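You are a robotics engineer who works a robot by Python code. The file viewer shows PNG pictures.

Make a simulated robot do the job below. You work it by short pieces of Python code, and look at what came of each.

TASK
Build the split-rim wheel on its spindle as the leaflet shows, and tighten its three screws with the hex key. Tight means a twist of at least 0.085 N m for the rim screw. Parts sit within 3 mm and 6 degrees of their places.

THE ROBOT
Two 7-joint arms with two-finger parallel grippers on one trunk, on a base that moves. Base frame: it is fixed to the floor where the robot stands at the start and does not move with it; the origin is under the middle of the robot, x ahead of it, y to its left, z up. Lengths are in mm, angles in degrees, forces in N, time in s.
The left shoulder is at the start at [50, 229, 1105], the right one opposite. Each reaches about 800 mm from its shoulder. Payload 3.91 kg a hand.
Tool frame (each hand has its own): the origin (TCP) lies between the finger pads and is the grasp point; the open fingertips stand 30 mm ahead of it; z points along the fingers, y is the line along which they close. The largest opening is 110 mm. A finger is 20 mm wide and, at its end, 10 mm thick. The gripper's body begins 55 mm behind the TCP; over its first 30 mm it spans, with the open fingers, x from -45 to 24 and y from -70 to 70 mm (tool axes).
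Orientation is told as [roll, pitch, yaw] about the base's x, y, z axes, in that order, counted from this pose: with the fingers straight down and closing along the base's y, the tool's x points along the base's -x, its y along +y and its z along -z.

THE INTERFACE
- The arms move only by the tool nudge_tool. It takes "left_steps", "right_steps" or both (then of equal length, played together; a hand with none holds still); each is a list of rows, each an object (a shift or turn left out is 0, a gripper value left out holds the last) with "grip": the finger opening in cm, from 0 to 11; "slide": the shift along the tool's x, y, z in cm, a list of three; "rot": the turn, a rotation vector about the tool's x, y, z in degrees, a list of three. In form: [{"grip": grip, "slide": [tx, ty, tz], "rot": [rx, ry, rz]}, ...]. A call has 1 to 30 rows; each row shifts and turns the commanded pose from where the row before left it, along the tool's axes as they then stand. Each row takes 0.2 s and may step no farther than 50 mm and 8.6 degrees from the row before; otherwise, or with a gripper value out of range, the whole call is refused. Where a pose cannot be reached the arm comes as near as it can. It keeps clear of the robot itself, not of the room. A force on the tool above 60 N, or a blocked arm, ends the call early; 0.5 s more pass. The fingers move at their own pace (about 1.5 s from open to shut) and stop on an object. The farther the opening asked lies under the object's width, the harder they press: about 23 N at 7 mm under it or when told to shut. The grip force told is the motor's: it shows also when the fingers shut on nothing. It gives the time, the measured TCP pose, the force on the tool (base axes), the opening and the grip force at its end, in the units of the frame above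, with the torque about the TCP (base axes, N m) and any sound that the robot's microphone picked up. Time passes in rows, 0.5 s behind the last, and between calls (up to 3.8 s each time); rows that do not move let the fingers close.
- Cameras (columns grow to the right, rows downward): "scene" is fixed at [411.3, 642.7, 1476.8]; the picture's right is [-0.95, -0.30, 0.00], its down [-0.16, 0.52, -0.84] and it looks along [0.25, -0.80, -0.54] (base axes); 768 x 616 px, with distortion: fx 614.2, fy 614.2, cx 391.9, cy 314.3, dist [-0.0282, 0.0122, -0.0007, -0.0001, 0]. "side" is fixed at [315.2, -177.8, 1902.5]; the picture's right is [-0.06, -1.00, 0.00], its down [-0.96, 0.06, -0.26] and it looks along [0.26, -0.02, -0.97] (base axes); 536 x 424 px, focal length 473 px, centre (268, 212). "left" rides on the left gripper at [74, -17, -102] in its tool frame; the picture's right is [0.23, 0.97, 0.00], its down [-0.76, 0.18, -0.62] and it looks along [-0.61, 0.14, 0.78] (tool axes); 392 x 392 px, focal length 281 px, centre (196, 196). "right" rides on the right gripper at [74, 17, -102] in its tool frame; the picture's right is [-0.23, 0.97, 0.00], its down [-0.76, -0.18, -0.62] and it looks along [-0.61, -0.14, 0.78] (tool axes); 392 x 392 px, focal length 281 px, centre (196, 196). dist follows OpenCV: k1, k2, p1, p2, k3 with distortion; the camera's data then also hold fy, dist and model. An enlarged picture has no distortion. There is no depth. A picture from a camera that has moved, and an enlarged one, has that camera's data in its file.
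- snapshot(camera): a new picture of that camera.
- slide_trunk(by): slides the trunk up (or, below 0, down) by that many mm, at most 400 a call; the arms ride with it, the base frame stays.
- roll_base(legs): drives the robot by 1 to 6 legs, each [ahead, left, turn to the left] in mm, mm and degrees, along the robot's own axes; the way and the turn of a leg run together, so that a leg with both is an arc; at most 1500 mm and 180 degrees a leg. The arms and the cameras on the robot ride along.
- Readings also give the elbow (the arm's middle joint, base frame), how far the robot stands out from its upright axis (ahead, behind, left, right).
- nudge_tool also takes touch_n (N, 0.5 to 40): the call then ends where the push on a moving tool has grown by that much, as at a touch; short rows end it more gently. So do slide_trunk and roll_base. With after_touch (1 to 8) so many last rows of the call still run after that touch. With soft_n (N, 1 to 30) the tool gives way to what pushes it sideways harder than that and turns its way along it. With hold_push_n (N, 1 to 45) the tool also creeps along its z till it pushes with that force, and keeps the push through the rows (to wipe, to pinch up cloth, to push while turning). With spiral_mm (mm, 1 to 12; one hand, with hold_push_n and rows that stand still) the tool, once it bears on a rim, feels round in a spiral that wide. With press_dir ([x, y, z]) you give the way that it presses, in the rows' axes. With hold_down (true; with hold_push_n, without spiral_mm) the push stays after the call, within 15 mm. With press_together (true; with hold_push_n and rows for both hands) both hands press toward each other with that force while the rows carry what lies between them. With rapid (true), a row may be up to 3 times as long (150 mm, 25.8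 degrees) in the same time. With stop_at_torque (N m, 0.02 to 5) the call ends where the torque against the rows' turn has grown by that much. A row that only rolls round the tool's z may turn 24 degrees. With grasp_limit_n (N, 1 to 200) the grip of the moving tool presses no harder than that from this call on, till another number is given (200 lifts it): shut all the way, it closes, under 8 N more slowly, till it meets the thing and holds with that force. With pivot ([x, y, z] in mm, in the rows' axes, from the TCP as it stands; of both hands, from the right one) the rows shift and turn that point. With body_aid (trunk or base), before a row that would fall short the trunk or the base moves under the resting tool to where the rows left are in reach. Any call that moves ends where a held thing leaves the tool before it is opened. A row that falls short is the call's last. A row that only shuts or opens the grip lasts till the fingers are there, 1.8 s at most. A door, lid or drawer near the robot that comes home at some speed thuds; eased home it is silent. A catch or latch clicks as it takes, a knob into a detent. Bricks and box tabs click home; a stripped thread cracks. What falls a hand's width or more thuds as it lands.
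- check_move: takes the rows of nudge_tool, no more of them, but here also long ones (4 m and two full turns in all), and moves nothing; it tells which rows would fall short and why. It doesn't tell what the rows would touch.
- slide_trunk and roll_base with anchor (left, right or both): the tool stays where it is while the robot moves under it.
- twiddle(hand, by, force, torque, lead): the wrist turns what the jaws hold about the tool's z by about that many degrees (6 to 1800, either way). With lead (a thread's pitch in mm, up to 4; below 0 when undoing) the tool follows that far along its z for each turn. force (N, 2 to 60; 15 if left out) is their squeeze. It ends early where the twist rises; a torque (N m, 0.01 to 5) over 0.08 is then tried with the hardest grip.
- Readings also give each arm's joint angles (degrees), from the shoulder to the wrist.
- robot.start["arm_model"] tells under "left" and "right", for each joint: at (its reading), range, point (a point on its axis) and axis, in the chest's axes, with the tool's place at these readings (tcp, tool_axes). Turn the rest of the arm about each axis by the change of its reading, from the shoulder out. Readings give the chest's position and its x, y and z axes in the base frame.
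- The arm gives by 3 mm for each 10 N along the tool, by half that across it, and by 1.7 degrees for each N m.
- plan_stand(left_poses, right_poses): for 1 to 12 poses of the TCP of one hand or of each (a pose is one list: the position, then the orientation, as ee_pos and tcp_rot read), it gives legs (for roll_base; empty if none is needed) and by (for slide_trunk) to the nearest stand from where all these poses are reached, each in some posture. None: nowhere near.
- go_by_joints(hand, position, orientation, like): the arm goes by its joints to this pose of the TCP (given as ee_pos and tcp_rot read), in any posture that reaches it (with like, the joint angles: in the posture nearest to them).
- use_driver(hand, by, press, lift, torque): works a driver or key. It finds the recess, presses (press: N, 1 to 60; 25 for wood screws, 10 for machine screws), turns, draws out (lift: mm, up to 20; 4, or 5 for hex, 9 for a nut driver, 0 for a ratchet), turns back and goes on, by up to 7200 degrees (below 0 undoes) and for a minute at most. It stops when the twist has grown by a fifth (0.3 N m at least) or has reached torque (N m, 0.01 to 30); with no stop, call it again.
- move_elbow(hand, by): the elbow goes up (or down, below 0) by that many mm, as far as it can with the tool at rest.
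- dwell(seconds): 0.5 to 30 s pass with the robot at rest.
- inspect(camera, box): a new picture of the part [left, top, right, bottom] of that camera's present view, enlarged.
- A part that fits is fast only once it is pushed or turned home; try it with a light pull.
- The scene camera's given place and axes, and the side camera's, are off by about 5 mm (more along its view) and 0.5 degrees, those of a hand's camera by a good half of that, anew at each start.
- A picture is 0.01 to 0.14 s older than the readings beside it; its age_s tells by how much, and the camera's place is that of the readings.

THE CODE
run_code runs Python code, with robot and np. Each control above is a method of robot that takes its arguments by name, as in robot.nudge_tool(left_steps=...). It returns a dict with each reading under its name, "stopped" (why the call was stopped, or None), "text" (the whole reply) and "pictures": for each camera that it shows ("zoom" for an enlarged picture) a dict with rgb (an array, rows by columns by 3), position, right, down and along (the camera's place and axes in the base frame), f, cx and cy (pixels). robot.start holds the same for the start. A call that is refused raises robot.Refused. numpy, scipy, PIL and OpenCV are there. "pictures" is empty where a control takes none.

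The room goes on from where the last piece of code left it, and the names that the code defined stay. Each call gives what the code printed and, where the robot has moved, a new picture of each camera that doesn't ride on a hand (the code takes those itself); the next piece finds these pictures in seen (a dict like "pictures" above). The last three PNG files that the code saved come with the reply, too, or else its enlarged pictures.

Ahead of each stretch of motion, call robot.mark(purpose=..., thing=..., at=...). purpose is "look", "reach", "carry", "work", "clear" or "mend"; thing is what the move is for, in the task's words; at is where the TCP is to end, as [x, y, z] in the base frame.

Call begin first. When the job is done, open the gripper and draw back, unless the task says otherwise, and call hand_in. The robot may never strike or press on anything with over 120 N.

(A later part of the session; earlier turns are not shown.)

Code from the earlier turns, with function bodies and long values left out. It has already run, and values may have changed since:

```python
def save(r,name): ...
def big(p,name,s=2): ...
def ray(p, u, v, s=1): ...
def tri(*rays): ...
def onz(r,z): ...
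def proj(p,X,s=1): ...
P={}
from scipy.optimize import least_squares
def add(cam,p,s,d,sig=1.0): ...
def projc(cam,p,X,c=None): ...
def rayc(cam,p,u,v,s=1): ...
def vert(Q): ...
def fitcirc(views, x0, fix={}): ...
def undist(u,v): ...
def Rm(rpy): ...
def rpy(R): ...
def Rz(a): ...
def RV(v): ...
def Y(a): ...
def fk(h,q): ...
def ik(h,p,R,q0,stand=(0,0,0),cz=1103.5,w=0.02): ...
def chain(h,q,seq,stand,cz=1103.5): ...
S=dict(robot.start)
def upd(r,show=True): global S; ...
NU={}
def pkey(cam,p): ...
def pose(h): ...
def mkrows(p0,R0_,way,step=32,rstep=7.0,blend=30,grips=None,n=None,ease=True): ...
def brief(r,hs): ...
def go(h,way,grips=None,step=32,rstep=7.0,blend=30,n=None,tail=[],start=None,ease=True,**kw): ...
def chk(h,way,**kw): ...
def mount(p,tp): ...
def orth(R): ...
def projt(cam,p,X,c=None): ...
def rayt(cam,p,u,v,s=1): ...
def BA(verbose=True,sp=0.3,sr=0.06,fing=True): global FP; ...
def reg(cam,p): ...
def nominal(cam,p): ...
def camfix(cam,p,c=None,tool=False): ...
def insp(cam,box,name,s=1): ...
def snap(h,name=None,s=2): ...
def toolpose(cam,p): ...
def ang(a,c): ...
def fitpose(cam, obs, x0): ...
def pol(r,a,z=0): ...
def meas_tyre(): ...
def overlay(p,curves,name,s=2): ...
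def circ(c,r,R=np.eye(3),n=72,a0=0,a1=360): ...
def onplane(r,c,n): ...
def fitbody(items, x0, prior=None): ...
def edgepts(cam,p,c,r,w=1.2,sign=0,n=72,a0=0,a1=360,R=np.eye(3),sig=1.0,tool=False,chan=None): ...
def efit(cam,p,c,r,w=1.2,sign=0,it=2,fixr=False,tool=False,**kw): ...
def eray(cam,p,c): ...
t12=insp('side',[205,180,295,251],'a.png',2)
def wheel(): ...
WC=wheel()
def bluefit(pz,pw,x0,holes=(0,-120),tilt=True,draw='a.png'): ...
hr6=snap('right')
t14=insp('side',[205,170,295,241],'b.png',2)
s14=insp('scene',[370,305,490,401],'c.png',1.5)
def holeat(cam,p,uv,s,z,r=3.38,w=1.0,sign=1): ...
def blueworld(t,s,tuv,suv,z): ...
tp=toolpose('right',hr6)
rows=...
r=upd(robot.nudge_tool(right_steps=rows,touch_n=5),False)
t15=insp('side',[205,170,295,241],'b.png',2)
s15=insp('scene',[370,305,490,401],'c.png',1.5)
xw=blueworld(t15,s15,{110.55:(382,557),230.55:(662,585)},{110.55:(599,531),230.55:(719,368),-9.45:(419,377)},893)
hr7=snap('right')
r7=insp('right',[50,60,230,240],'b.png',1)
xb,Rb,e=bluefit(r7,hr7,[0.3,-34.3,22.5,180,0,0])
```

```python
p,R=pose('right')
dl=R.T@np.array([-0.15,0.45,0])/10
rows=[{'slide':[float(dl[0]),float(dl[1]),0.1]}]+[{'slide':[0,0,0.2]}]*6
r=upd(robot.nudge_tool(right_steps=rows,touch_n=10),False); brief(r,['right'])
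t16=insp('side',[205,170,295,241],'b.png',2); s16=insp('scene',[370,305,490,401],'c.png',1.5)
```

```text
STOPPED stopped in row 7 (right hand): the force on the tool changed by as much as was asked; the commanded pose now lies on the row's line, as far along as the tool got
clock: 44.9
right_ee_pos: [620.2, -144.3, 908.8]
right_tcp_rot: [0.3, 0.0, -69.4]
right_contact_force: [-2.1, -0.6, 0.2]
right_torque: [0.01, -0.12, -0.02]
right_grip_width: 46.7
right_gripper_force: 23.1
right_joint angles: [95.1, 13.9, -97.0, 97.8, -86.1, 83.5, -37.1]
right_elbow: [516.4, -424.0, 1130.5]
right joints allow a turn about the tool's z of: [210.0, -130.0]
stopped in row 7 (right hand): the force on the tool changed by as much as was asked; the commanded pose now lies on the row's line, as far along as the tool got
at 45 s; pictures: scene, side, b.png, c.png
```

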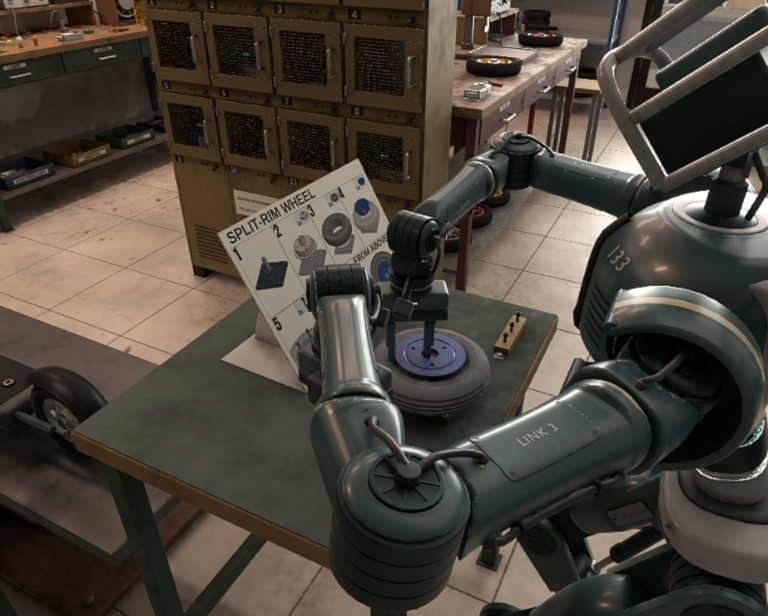

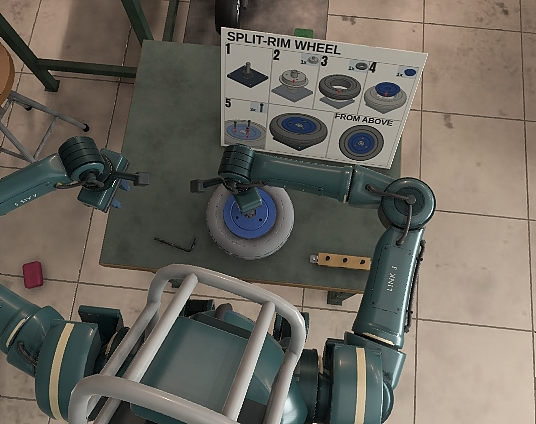

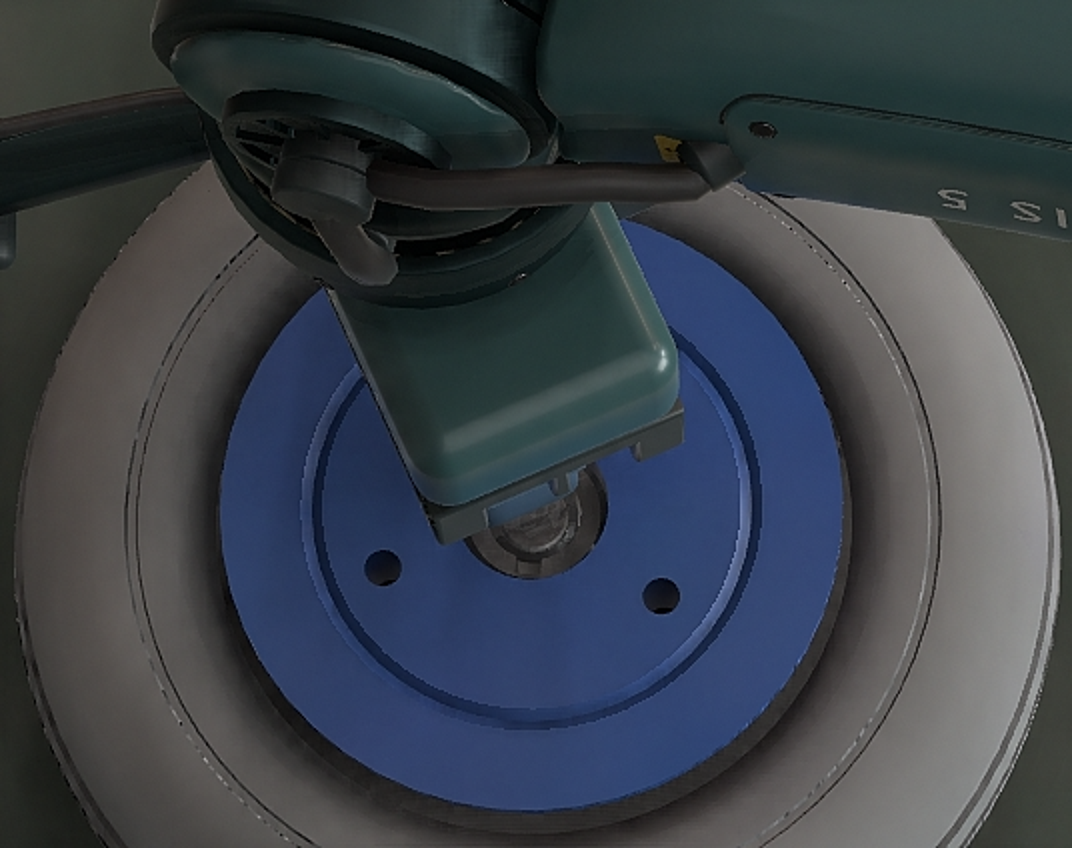

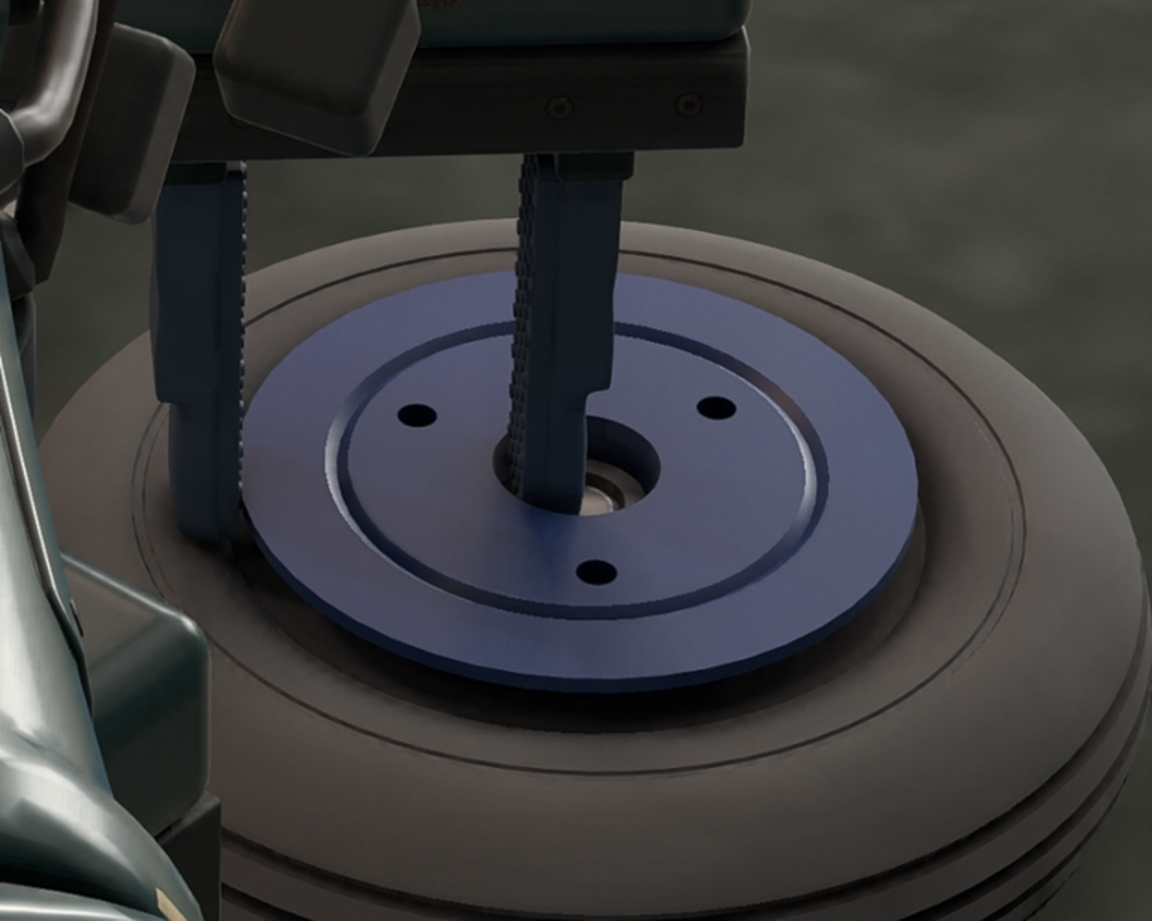

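```python
xw=blueworld(t16,s16,{110.55:(383,568),230.55:(661,596)},{110.55:(597,572),230.55:(716,408),-9.45:(417,415)},884.5); print(xw,WC)
if abs(xw[3])<0.4:
    robot.mark(purpose='clear',thing='blue rim half',at=[620,-144,945])
    r=upd(robot.nudge_tool(right_steps=[{'grip':5.3}]),False); brief(r,['right'])
    t17=insp('side',[205,170,295,241],'b.png',2); s17=insp('scene',[370,305,490,401],'c.png',1.5)
```

```text
resid [-0.18 -0.09  0.19 -0.03  0.06  0.03  0.17  0.02 -0.16 -0.   -0.05 -0.05]
[ 588.51 -155.09  884.37   -0.18   -0.53   -0.5 ] [ 588.71 -155.3   876.26]
clock: 45.4
right_ee_pos: [620.4, -144.3, 909.0]
right_tcp_rot: [-0.1, 0.1, -69.5]
right_contact_force: [0.1, -1.7, 2.8]
right_mean force: [-0.48, -0.84, 1.69]
right_torque: [0.02, -0.08, -0.01]
right_grip_width: 52.7
right_gripper_force: 0.0
right_joint angles: [95.0, 13.8, -97.0, 97.4, -85.8, 83.7, -37.3]
right_elbow: [514.6, -422.9, 1131.8]
right joints allow a turn about the tool's z of: [210.0, -130.0]
at 45 s; pictures: scene, side, b.png, c.png
```

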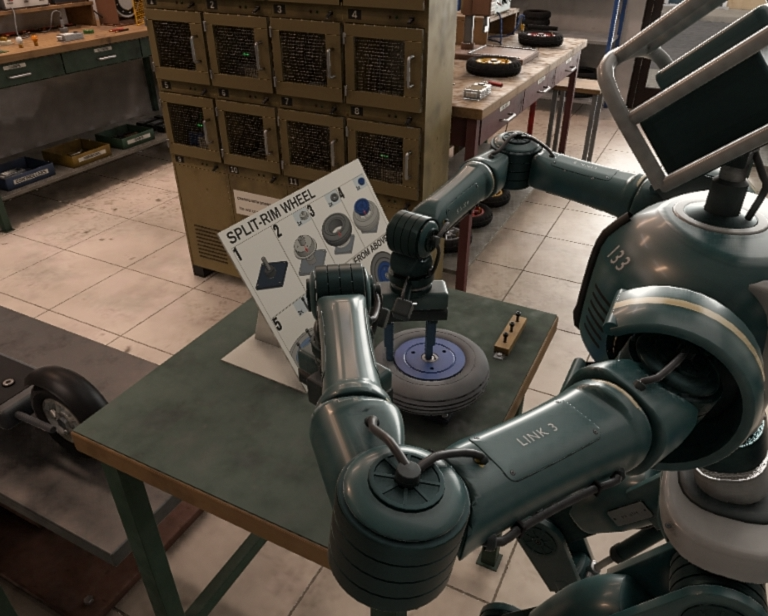

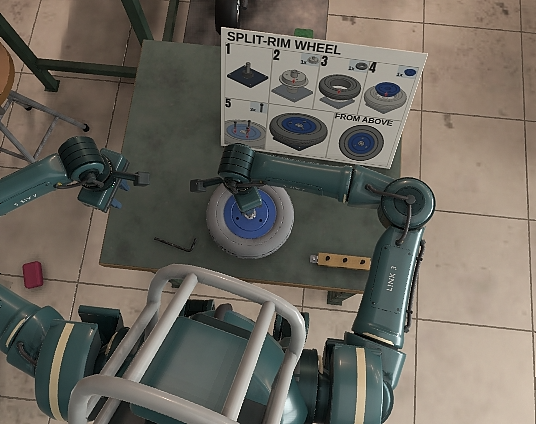

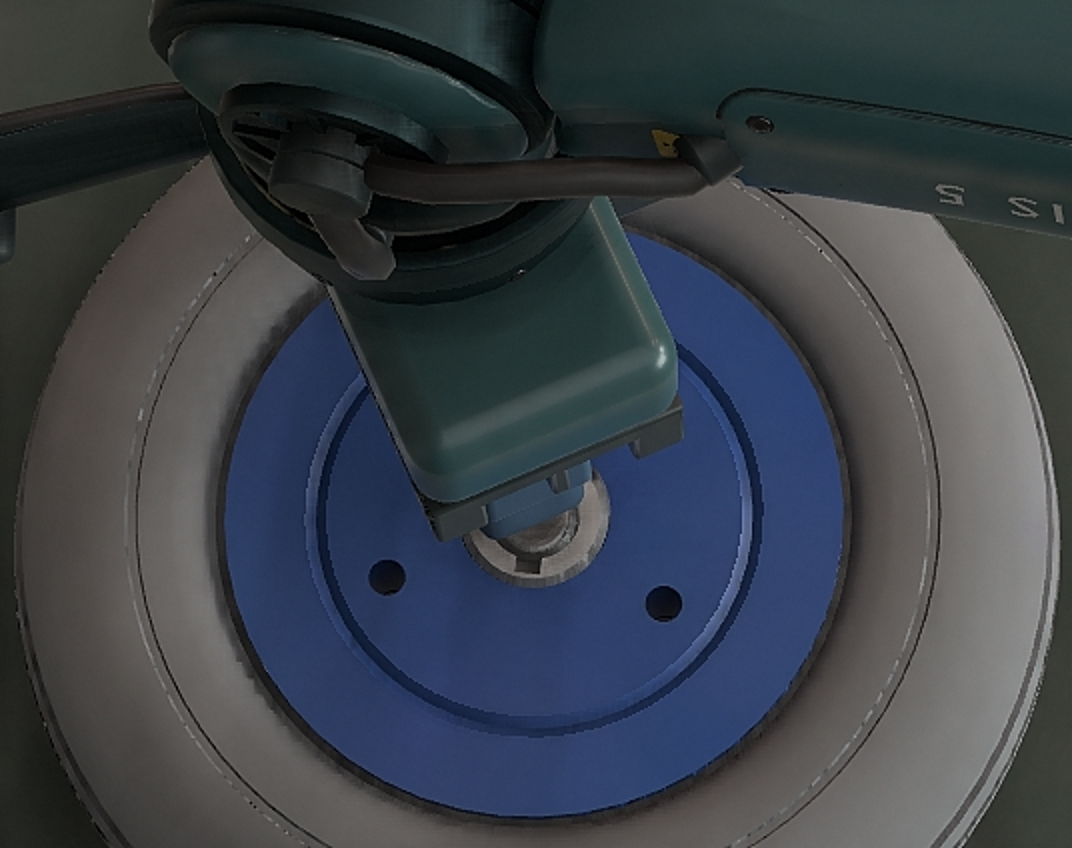

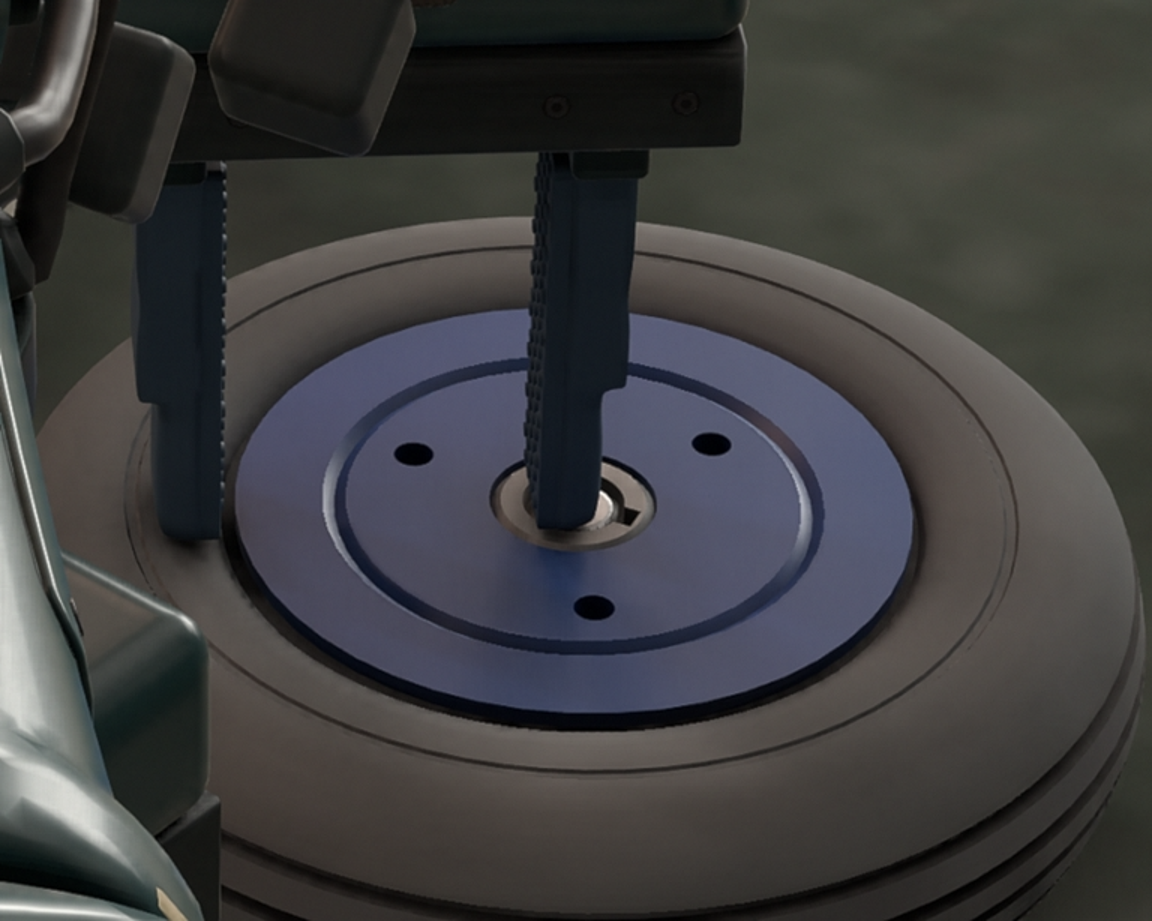

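```python
xw=blueworld(t17,s17,{110.55:(387,577),230.55:(664,604)},{110.55:(594,608),230.55:(712,444),-9.45:(414,454)},876); print(xw,WC)
if abs(xw[3])<0.6:
    p,R=pose('right'); s1=P['s1']
    robot.mark(purpose='reach',thing='first rim screw',at=[float(s1[0]),float(s1[1]),861])
    r=go('right',[(p+[0,0,28],-69.5),((s1[0]+25,s1[1]+35,932),-70),((s1[0],s1[1],905),-70),((s1[0],s1[1],878),-70)],step=32,blend=18,grips=[(0.15,22)])
    print(mkrows.pts)
    hr8=snap('right','a.png'); uv=projc('right',hr8,s1); r8=insp('right',[uv[0]-35,uv[1]-35,uv[0]+35,uv[1]+35],'b.png',2)
    t18=insp('side',[205,180,295,251],'c.png',2)
```

```text
resid [-0.16 -0.04  0.18  0.03  0.03  0.02  0.16  0.   -0.2  -0.01  0.    0.  ]
[ 588.87 -155.31  876.35    0.22    0.03    0.  ] [ 588.71 -155.3   876.26]
clock: 48.1
right_ee_pos: [485.3, -324.7, 876.0]
right_tcp_rot: [0.0, 0.2, -70.0]
right_contact_force: [0.2, -0.2, -0.3]
right_torque: [-0.03, 0.01, 0.0]
right_grip_width: 22.6
right_gripper_force: 0.2
right_joint angles: [92.7, 57.7, -101.9, 136.7, -95.9, 82.2, -40.8]
right_elbow: [360.0, -596.6, 1106.9]
right joints allow a turn about the tool's z of: [210.0, -130.0]
[[ 620.4  -144.3   922.5 ]
 [ 610.35 -157.42  936.51]
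 [ 591.85 -181.59  935.72]
 [ 573.32 -205.78  934.89]
 [ 554.79 -229.98  934.07]
 [ 536.26 -254.18  933.24]
 [ 517.74 -278.36  932.34]
 [ 501.03 -300.9   923.74]
 [ 487.24 -320.19  906.52]
 [ 483.61 -325.28  887.  ]
 [ 483.61 -325.28  878.  ]]
at 48 s; pictures: scene, side, a.png, b.png, c.png
```

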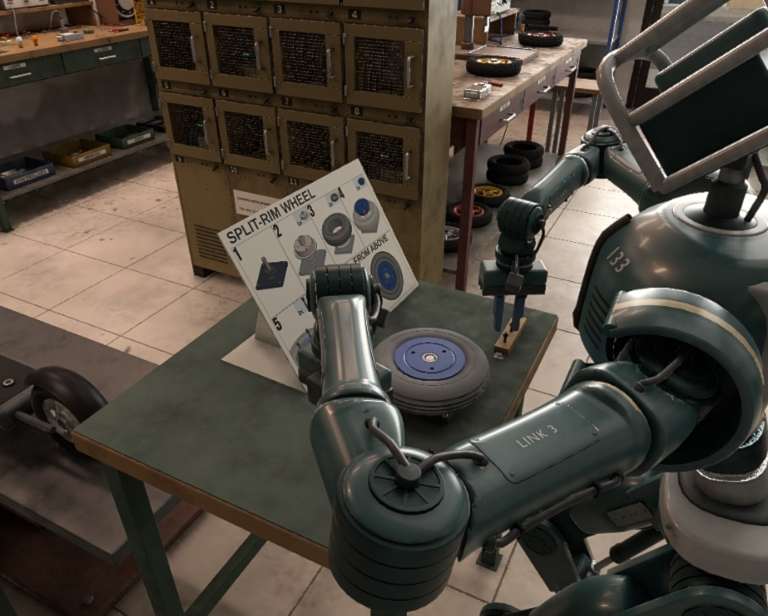

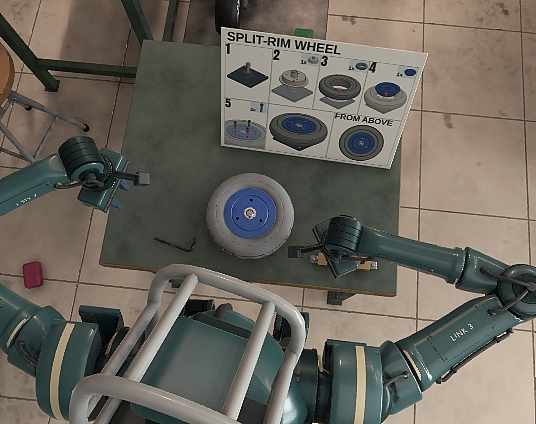

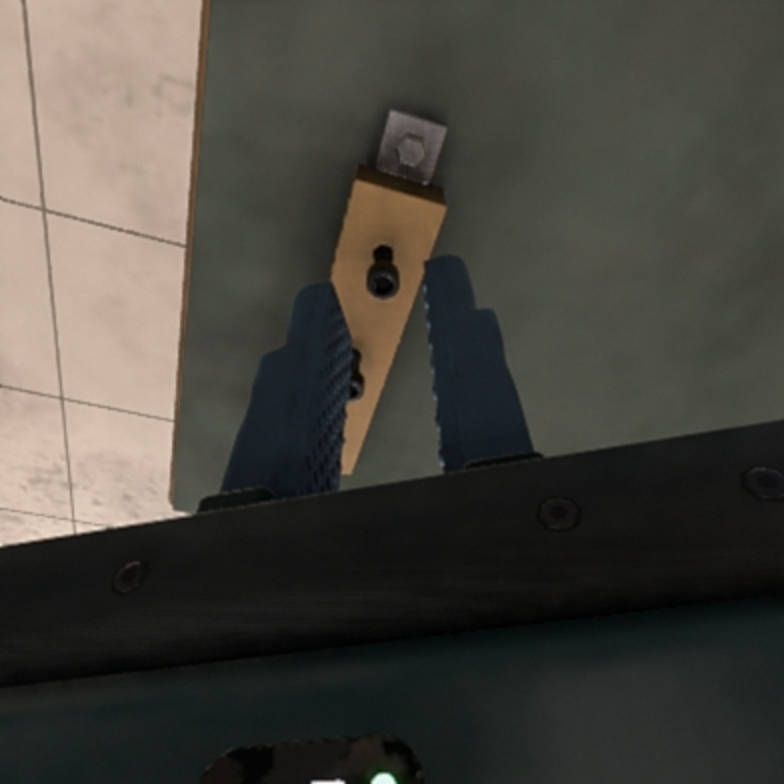

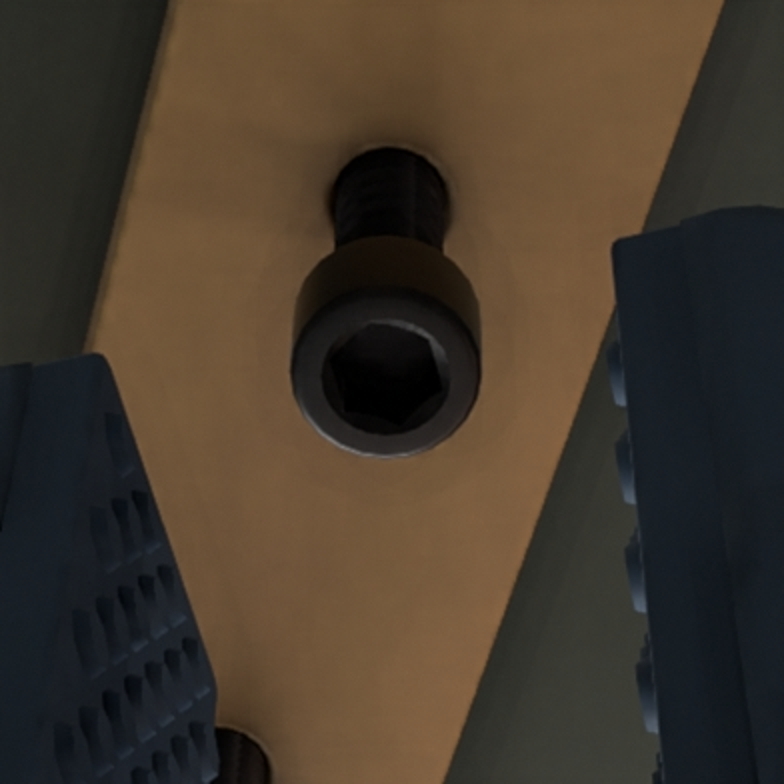

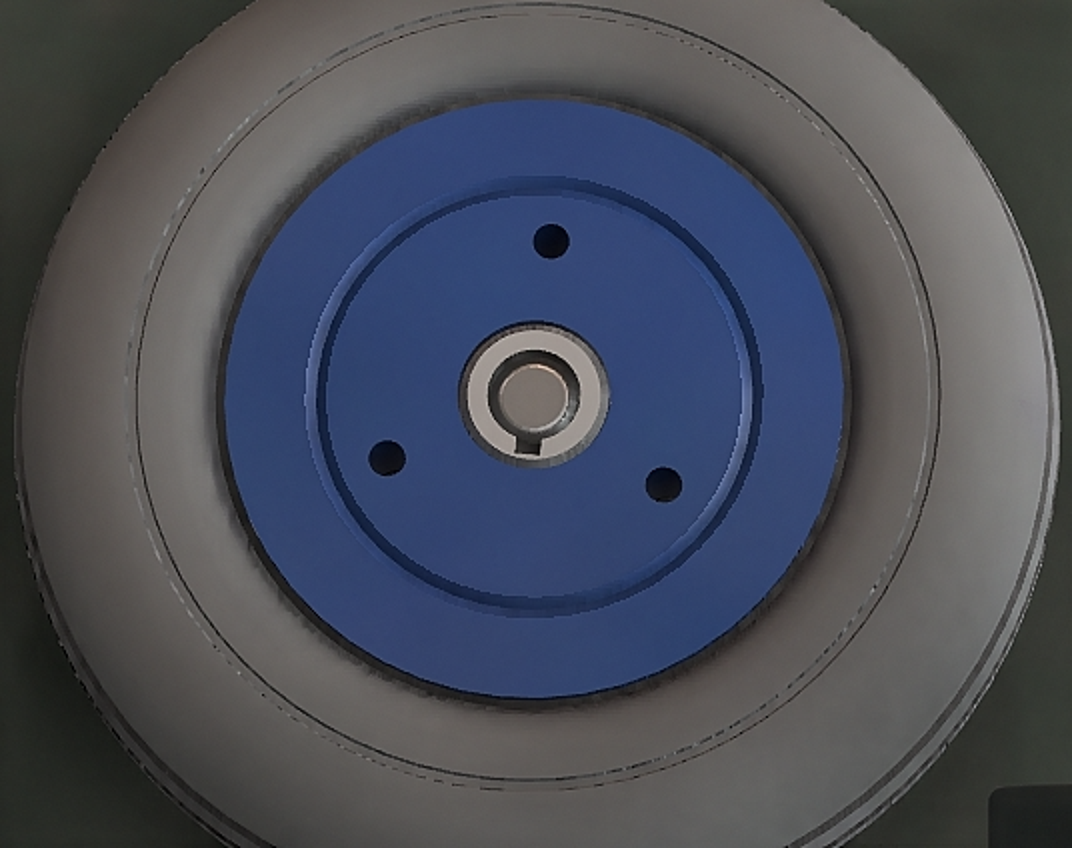

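```python
r8b=insp('right',[160,60,240,140],'a.png',2.5)
r8c=insp('right',[150,185,210,245],'b.png',2)
s18=insp('scene',[465,290,555,362],'c.png',1.5)
for k in('blk1','blk2'): print(k,projc('right',r8b,P[k])*2.5)
print(projc('right',r8c,P['blk4'])*2,projc('right',r8,P['s1'])*2)
```

```text
blk1 [782.96 553.04]
blk2 [228.21 392.48]
[336.29 694.41] [392.85 394.63]
at 48 s; pictures: a.png, b.png, c.png
```

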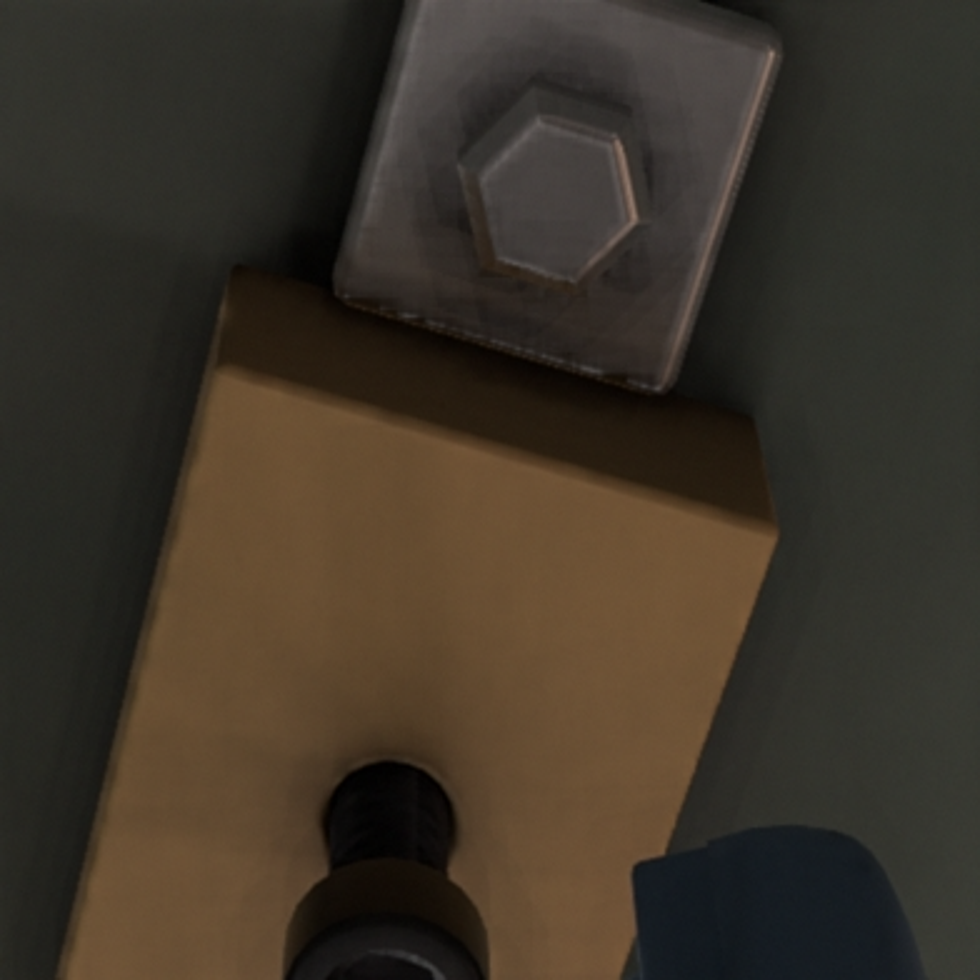

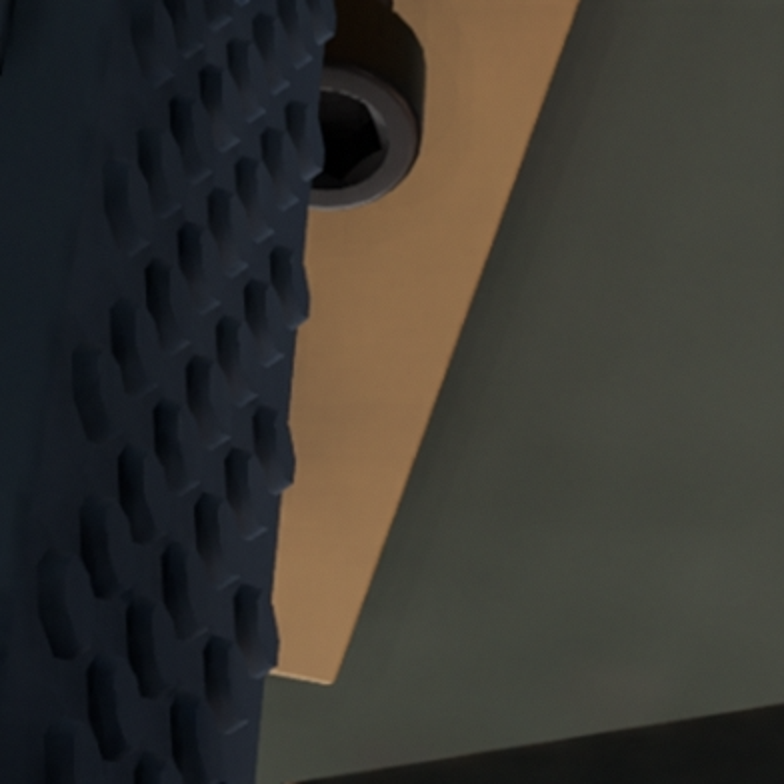

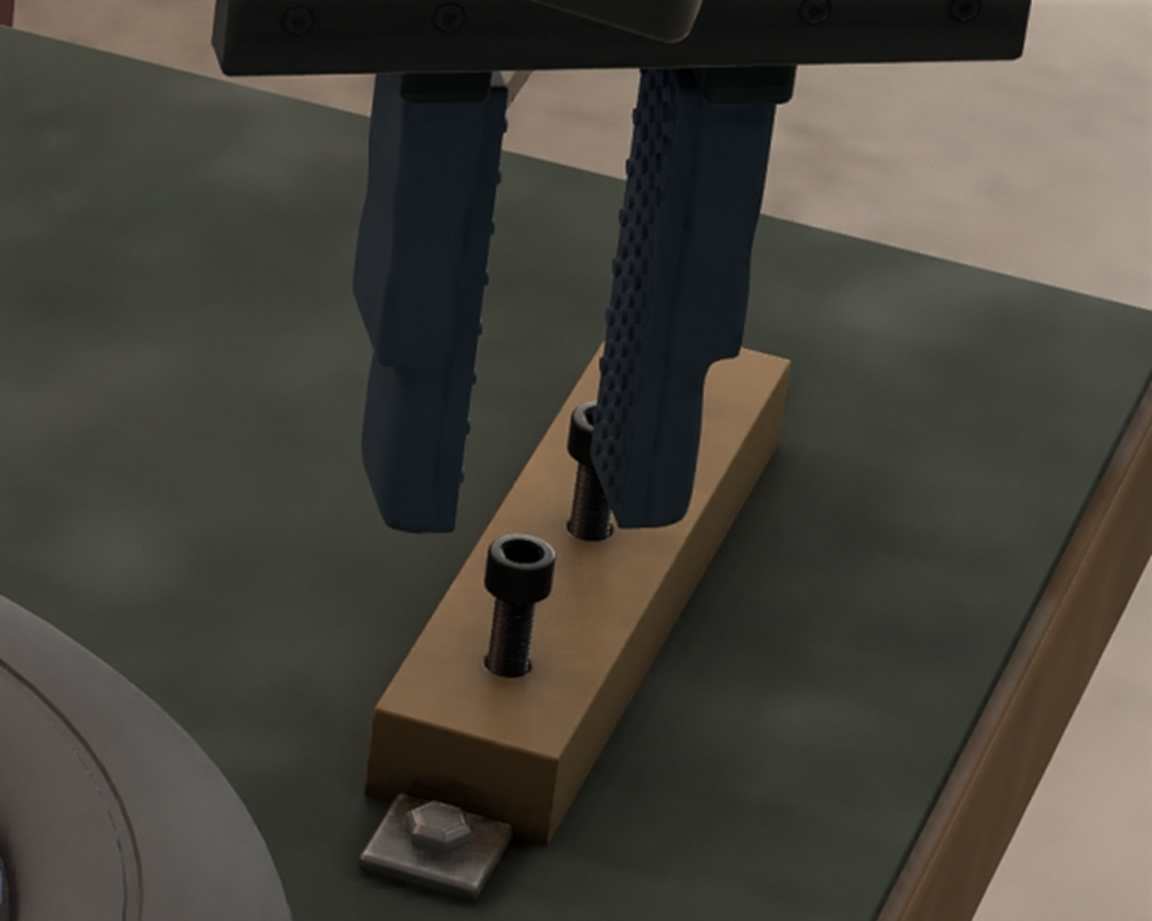

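```python
def locate(h,p0,oh,of=[],sp=0.9,sr=0.07,verbose=True):
    NU.pop(pkey(h,p0),None); t0,Rt0=toolpose(h,p0)
    def T(x): return t0+x[:3],RV(x[3:])@Rt0
    def f(x):
        t,R=T(x); r=list(x[:3]/sp)+list(x[3:]/sr)
        for p,s,u,v,X,sg in oh: r+=list((projt(h,p,R.T@(np.array(X)-t))-np.array([u+.5,v+.5])/s)/sg)
        for cam,p,s,u,v,X,sg in of: r+=list((projc(cam,p,t+R@np.array(X,float))-np.array([u+.5,v+.5])/s)/sg)
        return np.array(r)
    q=least_squares(f,np.zeros(6)); 
    if verbose: print('shift',q.x,'res',q.fun[6:])
    return T(q.x)
g=S['right_grip_width']
tp=locate('right',hr8,[(r8,2,385,377,P['s1'],1),(r8b,2.5,779,534,P['blk1'],1.5),(r8b,2.5,215,368,P['blk2'],1.5),(r8c,2,333,685,P['blk4'],1.5)],
   [('scene',s18,1.5,455,532,[9.76,g/2+.9,30],1.5),('scene',s18,1.5,618,529,[9.76,-g/2-.9,30],1.5)])
st_=tp[1].T@(P['s1']-tp[0]); print(tp[0],st_)
```

```text
shift [ 0.45 -0.97 -0.06  0.   -0.   -0.03] res [ 0.28 -0.05 -0.61 -0.48  1.16  0.72 -0.75 -0.29 -1.28  0.44  0.71  0.  ]
[ 484.66 -325.13  875.42] [ 0.05 -1.03 40.24]
at 48 s; pictures: none, as the robot has not moved
```

```python
HOLE=[xw[:3]+pol(30.08,a+xw[3]) for a in(-9.45,110.55,230.55)]; print(HOLE)
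def grabscrew(st_):
    d=(st_-np.array([0,0,25.6]))/10
    r=upd(robot.nudge_tool(right_steps=[{'slide':[float(d[0]),float(d[1]),float(d[2]*0.6)]},{'slide':[0,0,float(d[2]*0.4)]},{},{'grip':0}]),False); brief(r,['right_ee','right_con','right_grip'])
grabscrew(st_)
r9=insp('right',[155,115,235,195],'b.png',2)
robot.mark(purpose='carry',thing='first rim screw',at=[float(HOLE[0][0]),float(HOLE[0][1]),914])
p,R=pose('right'); H=HOLE[0]
if S['right_grip_width']>6:
    r=go('right',[((p[0],p[1],910),-70),((p[0]+12,p[1]+20,960),-70),((H[0]-10,H[1]-12,960),-70),((H[0],H[1],948),-70)],step=30,blend=16)
    print(mkrows.pts)
    hr10=snap('right','a.png'); r10=insp('right',[150,85,240,175],'b.png',2.5); s19=insp('scene',[370,295,490,391],'c.png',1.5)
```

```text
[array([ 618.56, -160.13,  876.35]), array([ 578.2 , -127.18,  876.35]), array([ 569.85, -178.61,  876.35])]
clock: 49.5
right_ee_pos: [484.4, -326.2, 862.2]
right_contact_force: [-0.6, -0.2, 0.8]
right_grip_width: 8.1
right_gripper_force: 23.2
right joints allow a turn about the tool's z of: [210.0, -130.0]
clock: 52.4
right_ee_pos: [616.6, -158.1, 947.1]
right_tcp_rot: [0.0, 0.1, -69.9]
right_contact_force: [0.1, -0.5, 0.2]
right_torque: [-0.03, 0.0, 0.02]
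right_grip_width: 7.8
right_gripper_force: 22.8
right_joint angles: [98.9, 16.9, -94.3, 99.8, -81.8, 86.8, -37.7]
right_elbow: [506.6, -442.0, 1149.8]
right joints allow a turn about the tool's z of: [240.0, -130.0]
[[ 484.4  -326.2   875.15]
 [ 484.69 -325.72  902.92]
 [ 489.09 -318.38  929.55]
 [ 496.13 -307.23  953.69]
 [ 511.14 -288.58  960.  ]
 [ 529.41 -266.75  960.  ]
 [ 547.67 -244.91  960.  ]
 [ 565.62 -223.46  960.  ]
 [ 583.89 -201.63  960.  ]
 [ 602.08 -179.88  959.63]
 [ 614.2  -165.36  953.23]
 [ 618.56 -160.13  948.  ]]
at 52 s; pictures: scene, side, a.png, b.png, c.png
```

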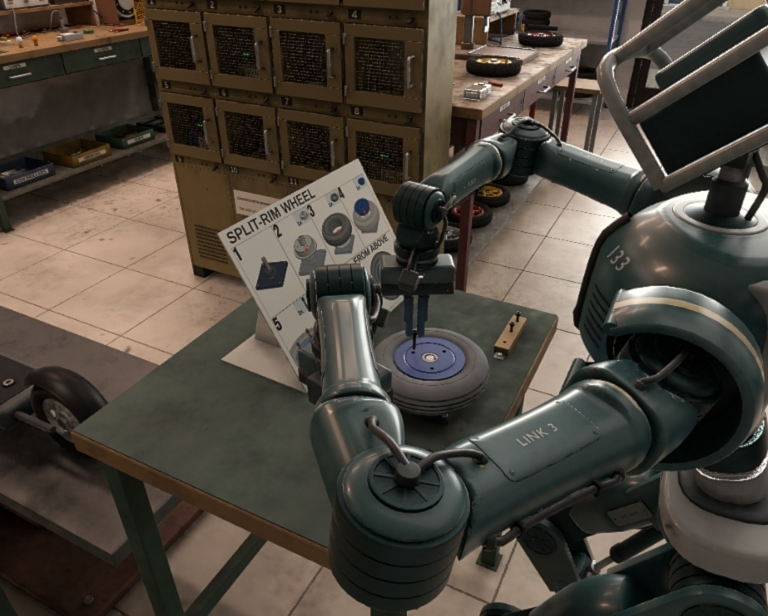

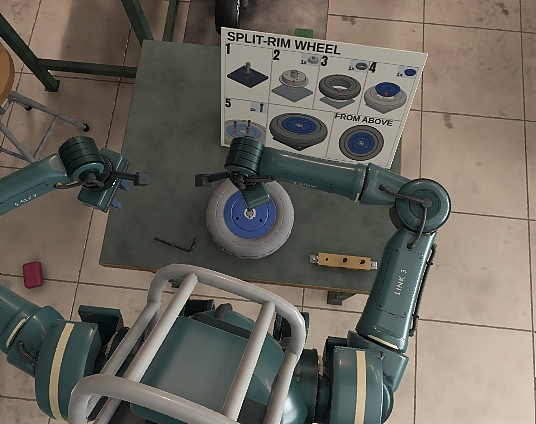

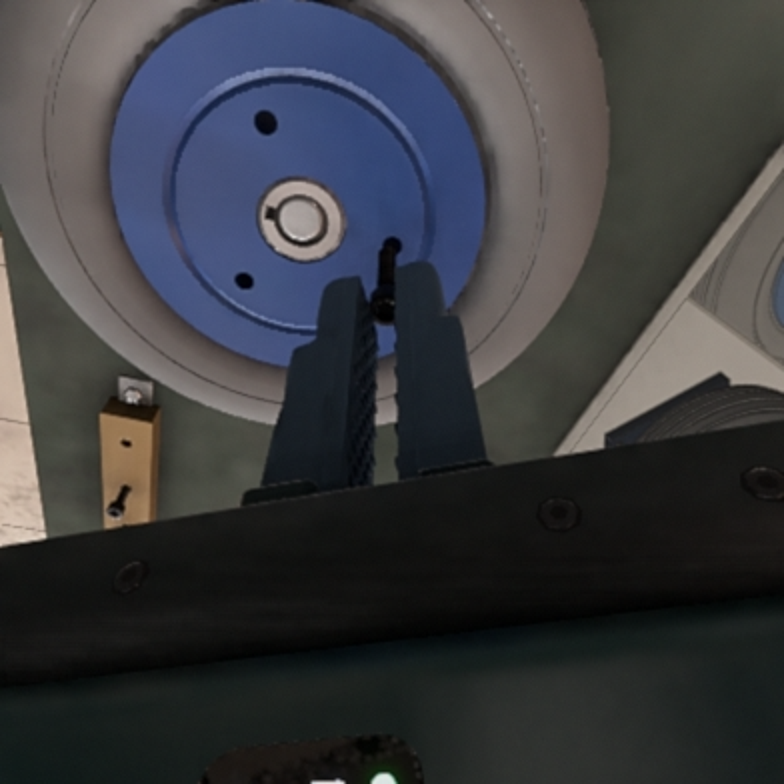

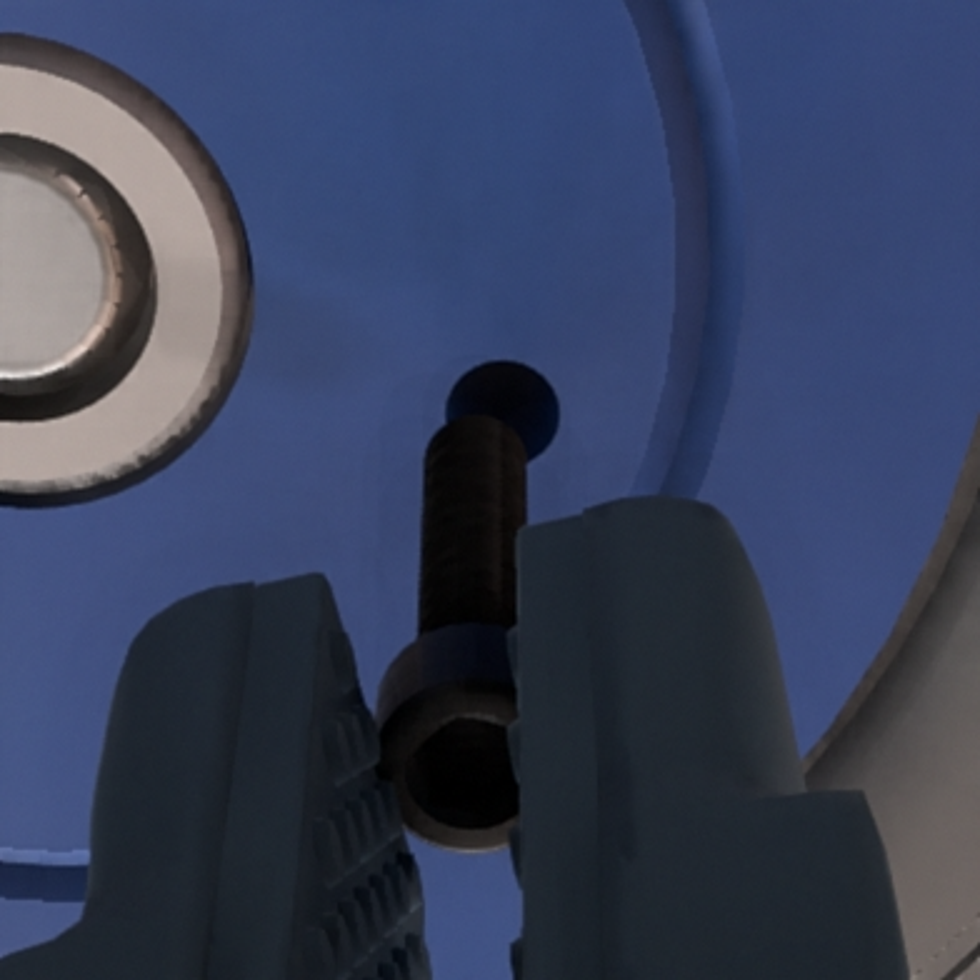

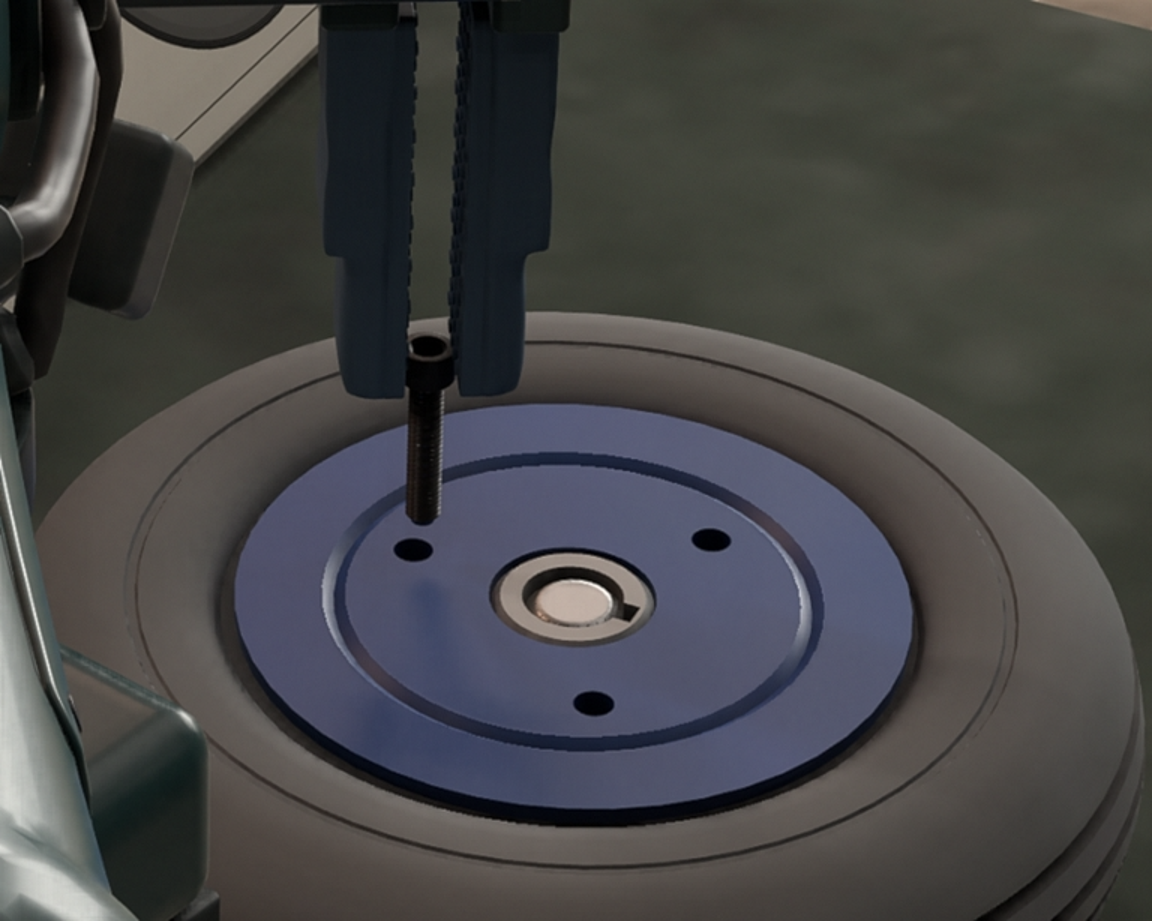

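```python
def autohole(p,X,r=3.38,w=2.0,h='right',**kw):
    c,rr,e=efit(h,p,X,r,w=w,sign=1,it=1,fixr=True,chan=[0.1,0.1,0.8],**kw)
    c,rr,e=efit(h,p,c,r,w=0.8,sign=1,it=2,chan=[0.1,0.1,0.8],**kw); print('  hole',c-X,round(rr,2),round(e,3)); return projc(h,p,c)-.5
def zoomat(h,p0,X,half=30,name='z.png',s=1):
    uv=projc(h,p0,X); u=min(max(uv[0],half),392-half); v=min(max(uv[1],half),392-half)
    z=robot.inspect(camera=h,box=[int(u-half),int(v-half),int(u-half)+2*half,int(v-half)+2*half]); p=list(z['pictures'].values())[0]; reg(h,p)
    if name!='z.png': big(p,name,s)
    return p
def wheelobs(p0,free):
    oh=[]
    for i in free:
        z=zoomat('right',p0,HOLE[i]); uv=autohole(z,HOLE[i]); oh.append((z,1,uv[0],uv[1],HOLE[i],0.5))
    z=zoomat('right',p0,WC); c,rr,e=efit('right',z,WC,8.75,w=2,sign=1,it=1,fixr=True); c,rr,e=efit('right',z,c,8.75,w=0.6,sign=1); print('  bore',c-WC,round(rr,2),round(e,3))
    uv=projc('right',z,c)-.5; oh.append((z,1,uv[0],uv[1],WC,0.7))
    return oh
oh=wheelobs(hr10,[1,2])+[(r10,2.5,503,412,HOLE[0],0.7)]
g=S['right_grip_width']
tp=locate('right',hr10,oh,[('scene',s19,1.5,403,398,[9.76,g/2+.9,30],1.5),('scene',s19,1.5,459,396,[9.76,-g/2-.9,30],1.5)])
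def rayw(tp,p,u,v,s,h='right'):
    o,d=rayt(h,p,u,v,s); return tp[0]+tp[1]@o,tp[1]@d
hd,e1=tri(rayw(tp,r10,464,771,2.5),rayc('scene',s19,430,346,1.5)); tip,e2=tri(rayw(tp,r10,477,454,2.5),rayc('scene',s19,424,516.5,1.5))
print(hd,e1,tip,e2,'in tool',tp[1].T@(hd-tp[0]),tp[1].T@(tip-tp[0]),'hole in tool',tp[1].T@(HOLE[0]-tp[0]))
for z in(25.6,): print(onz(rayt('right',r10,464,771,2.5),z),onz(rayt('right',r10,477,454,2.5),z+36))
```

```text
hole [-0.16  0.96  0.  ] 3.47 0.005
  hole [-0.02  0.9   0.  ] 3.45 0.006
  bore [0.03 0.93 0.  ] 8.79 0.007
shift [ 0.02 -1.04 -0.08 -0.01 -0.02 -0.1 ] res [ 0.96  0.09 -0.1  -0.4  -1.24 -0.66 -0.53  1.52  0.3   0.3   0.75  0.58]
[ 616.45 -159.14  920.09] [0.012725932158386319, 0.012725932158575749] [ 616.74 -159.1   884.58] [0.219194165751599, 0.21919416575157682] in tool [-0.49 -0.39 26.4 ] [-0.61 -0.12 61.9 ] hole in tool [-2.22  1.24 70.13]
[-0.03 -0.25 25.6 ] [-0.47  0.14 61.6 ]
at 52 s; pictures: 160_zoom.png, 161_zoom.png, 162_zoom.png
```

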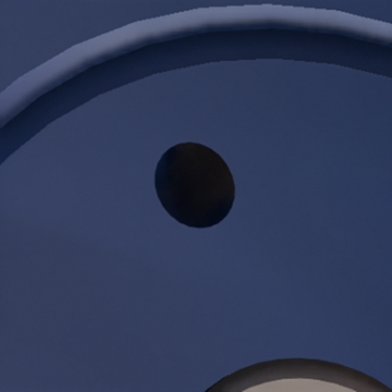

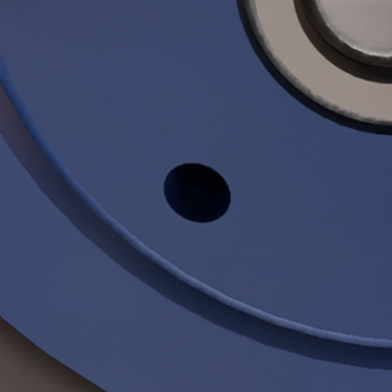

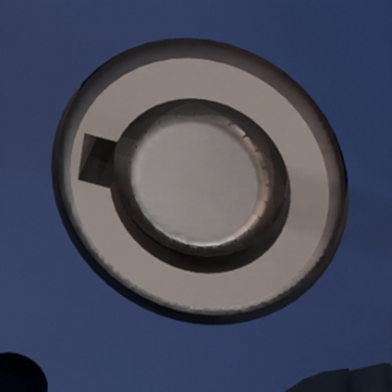

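```python
def insert(dx,dy,dz):
    n=int(round((dz-3-5)/5))
    rows=[{'slide':[dx/10,dy/10,0.3]}]+[{'slide':[0,0,(dz-8)/n/10]}]*n+[{'slide':[0,0,0.2]}]*4
    r=upd(robot.nudge_tool(right_steps=rows,touch_n=3),False); brief(r,['right']); return r
r=insert(-1.85,1.35,31.6)
s20=insp('scene',[370,295,490,391],'c.png',1.5); hr11=snap('right'); r11=insp('right',[150,85,240,175],'b.png',2.5)
```

```text
STOPPED stopped in row 10 (right hand): the force on the tool changed by as much as was asked; the commanded pose now lies on the row's line, as far along as the tool got
clock: 55.1
right_ee_pos: [619.0, -160.5, 913.9]
right_tcp_rot: [0.0, 0.1, -70.0]
right_contact_force: [-0.3, 0.1, 0.7]
right_torque: [-0.03, 0.05, 0.0]
right_grip_width: 7.8
right_gripper_force: 22.6
right_joint angles: [95.8, 17.0, -96.7, 99.8, -85.3, 84.1, -37.7]
right_elbow: [507.6, -441.1, 1134.8]
right joints allow a turn about the tool's z of: [210.0, -130.0]
stopped in row 10 (right hand): the force on the tool changed by as much as was asked; the commanded pose now lies on the row's line, as far along as the tool got
at 55 s; pictures: scene, side, c.png, b.png
```

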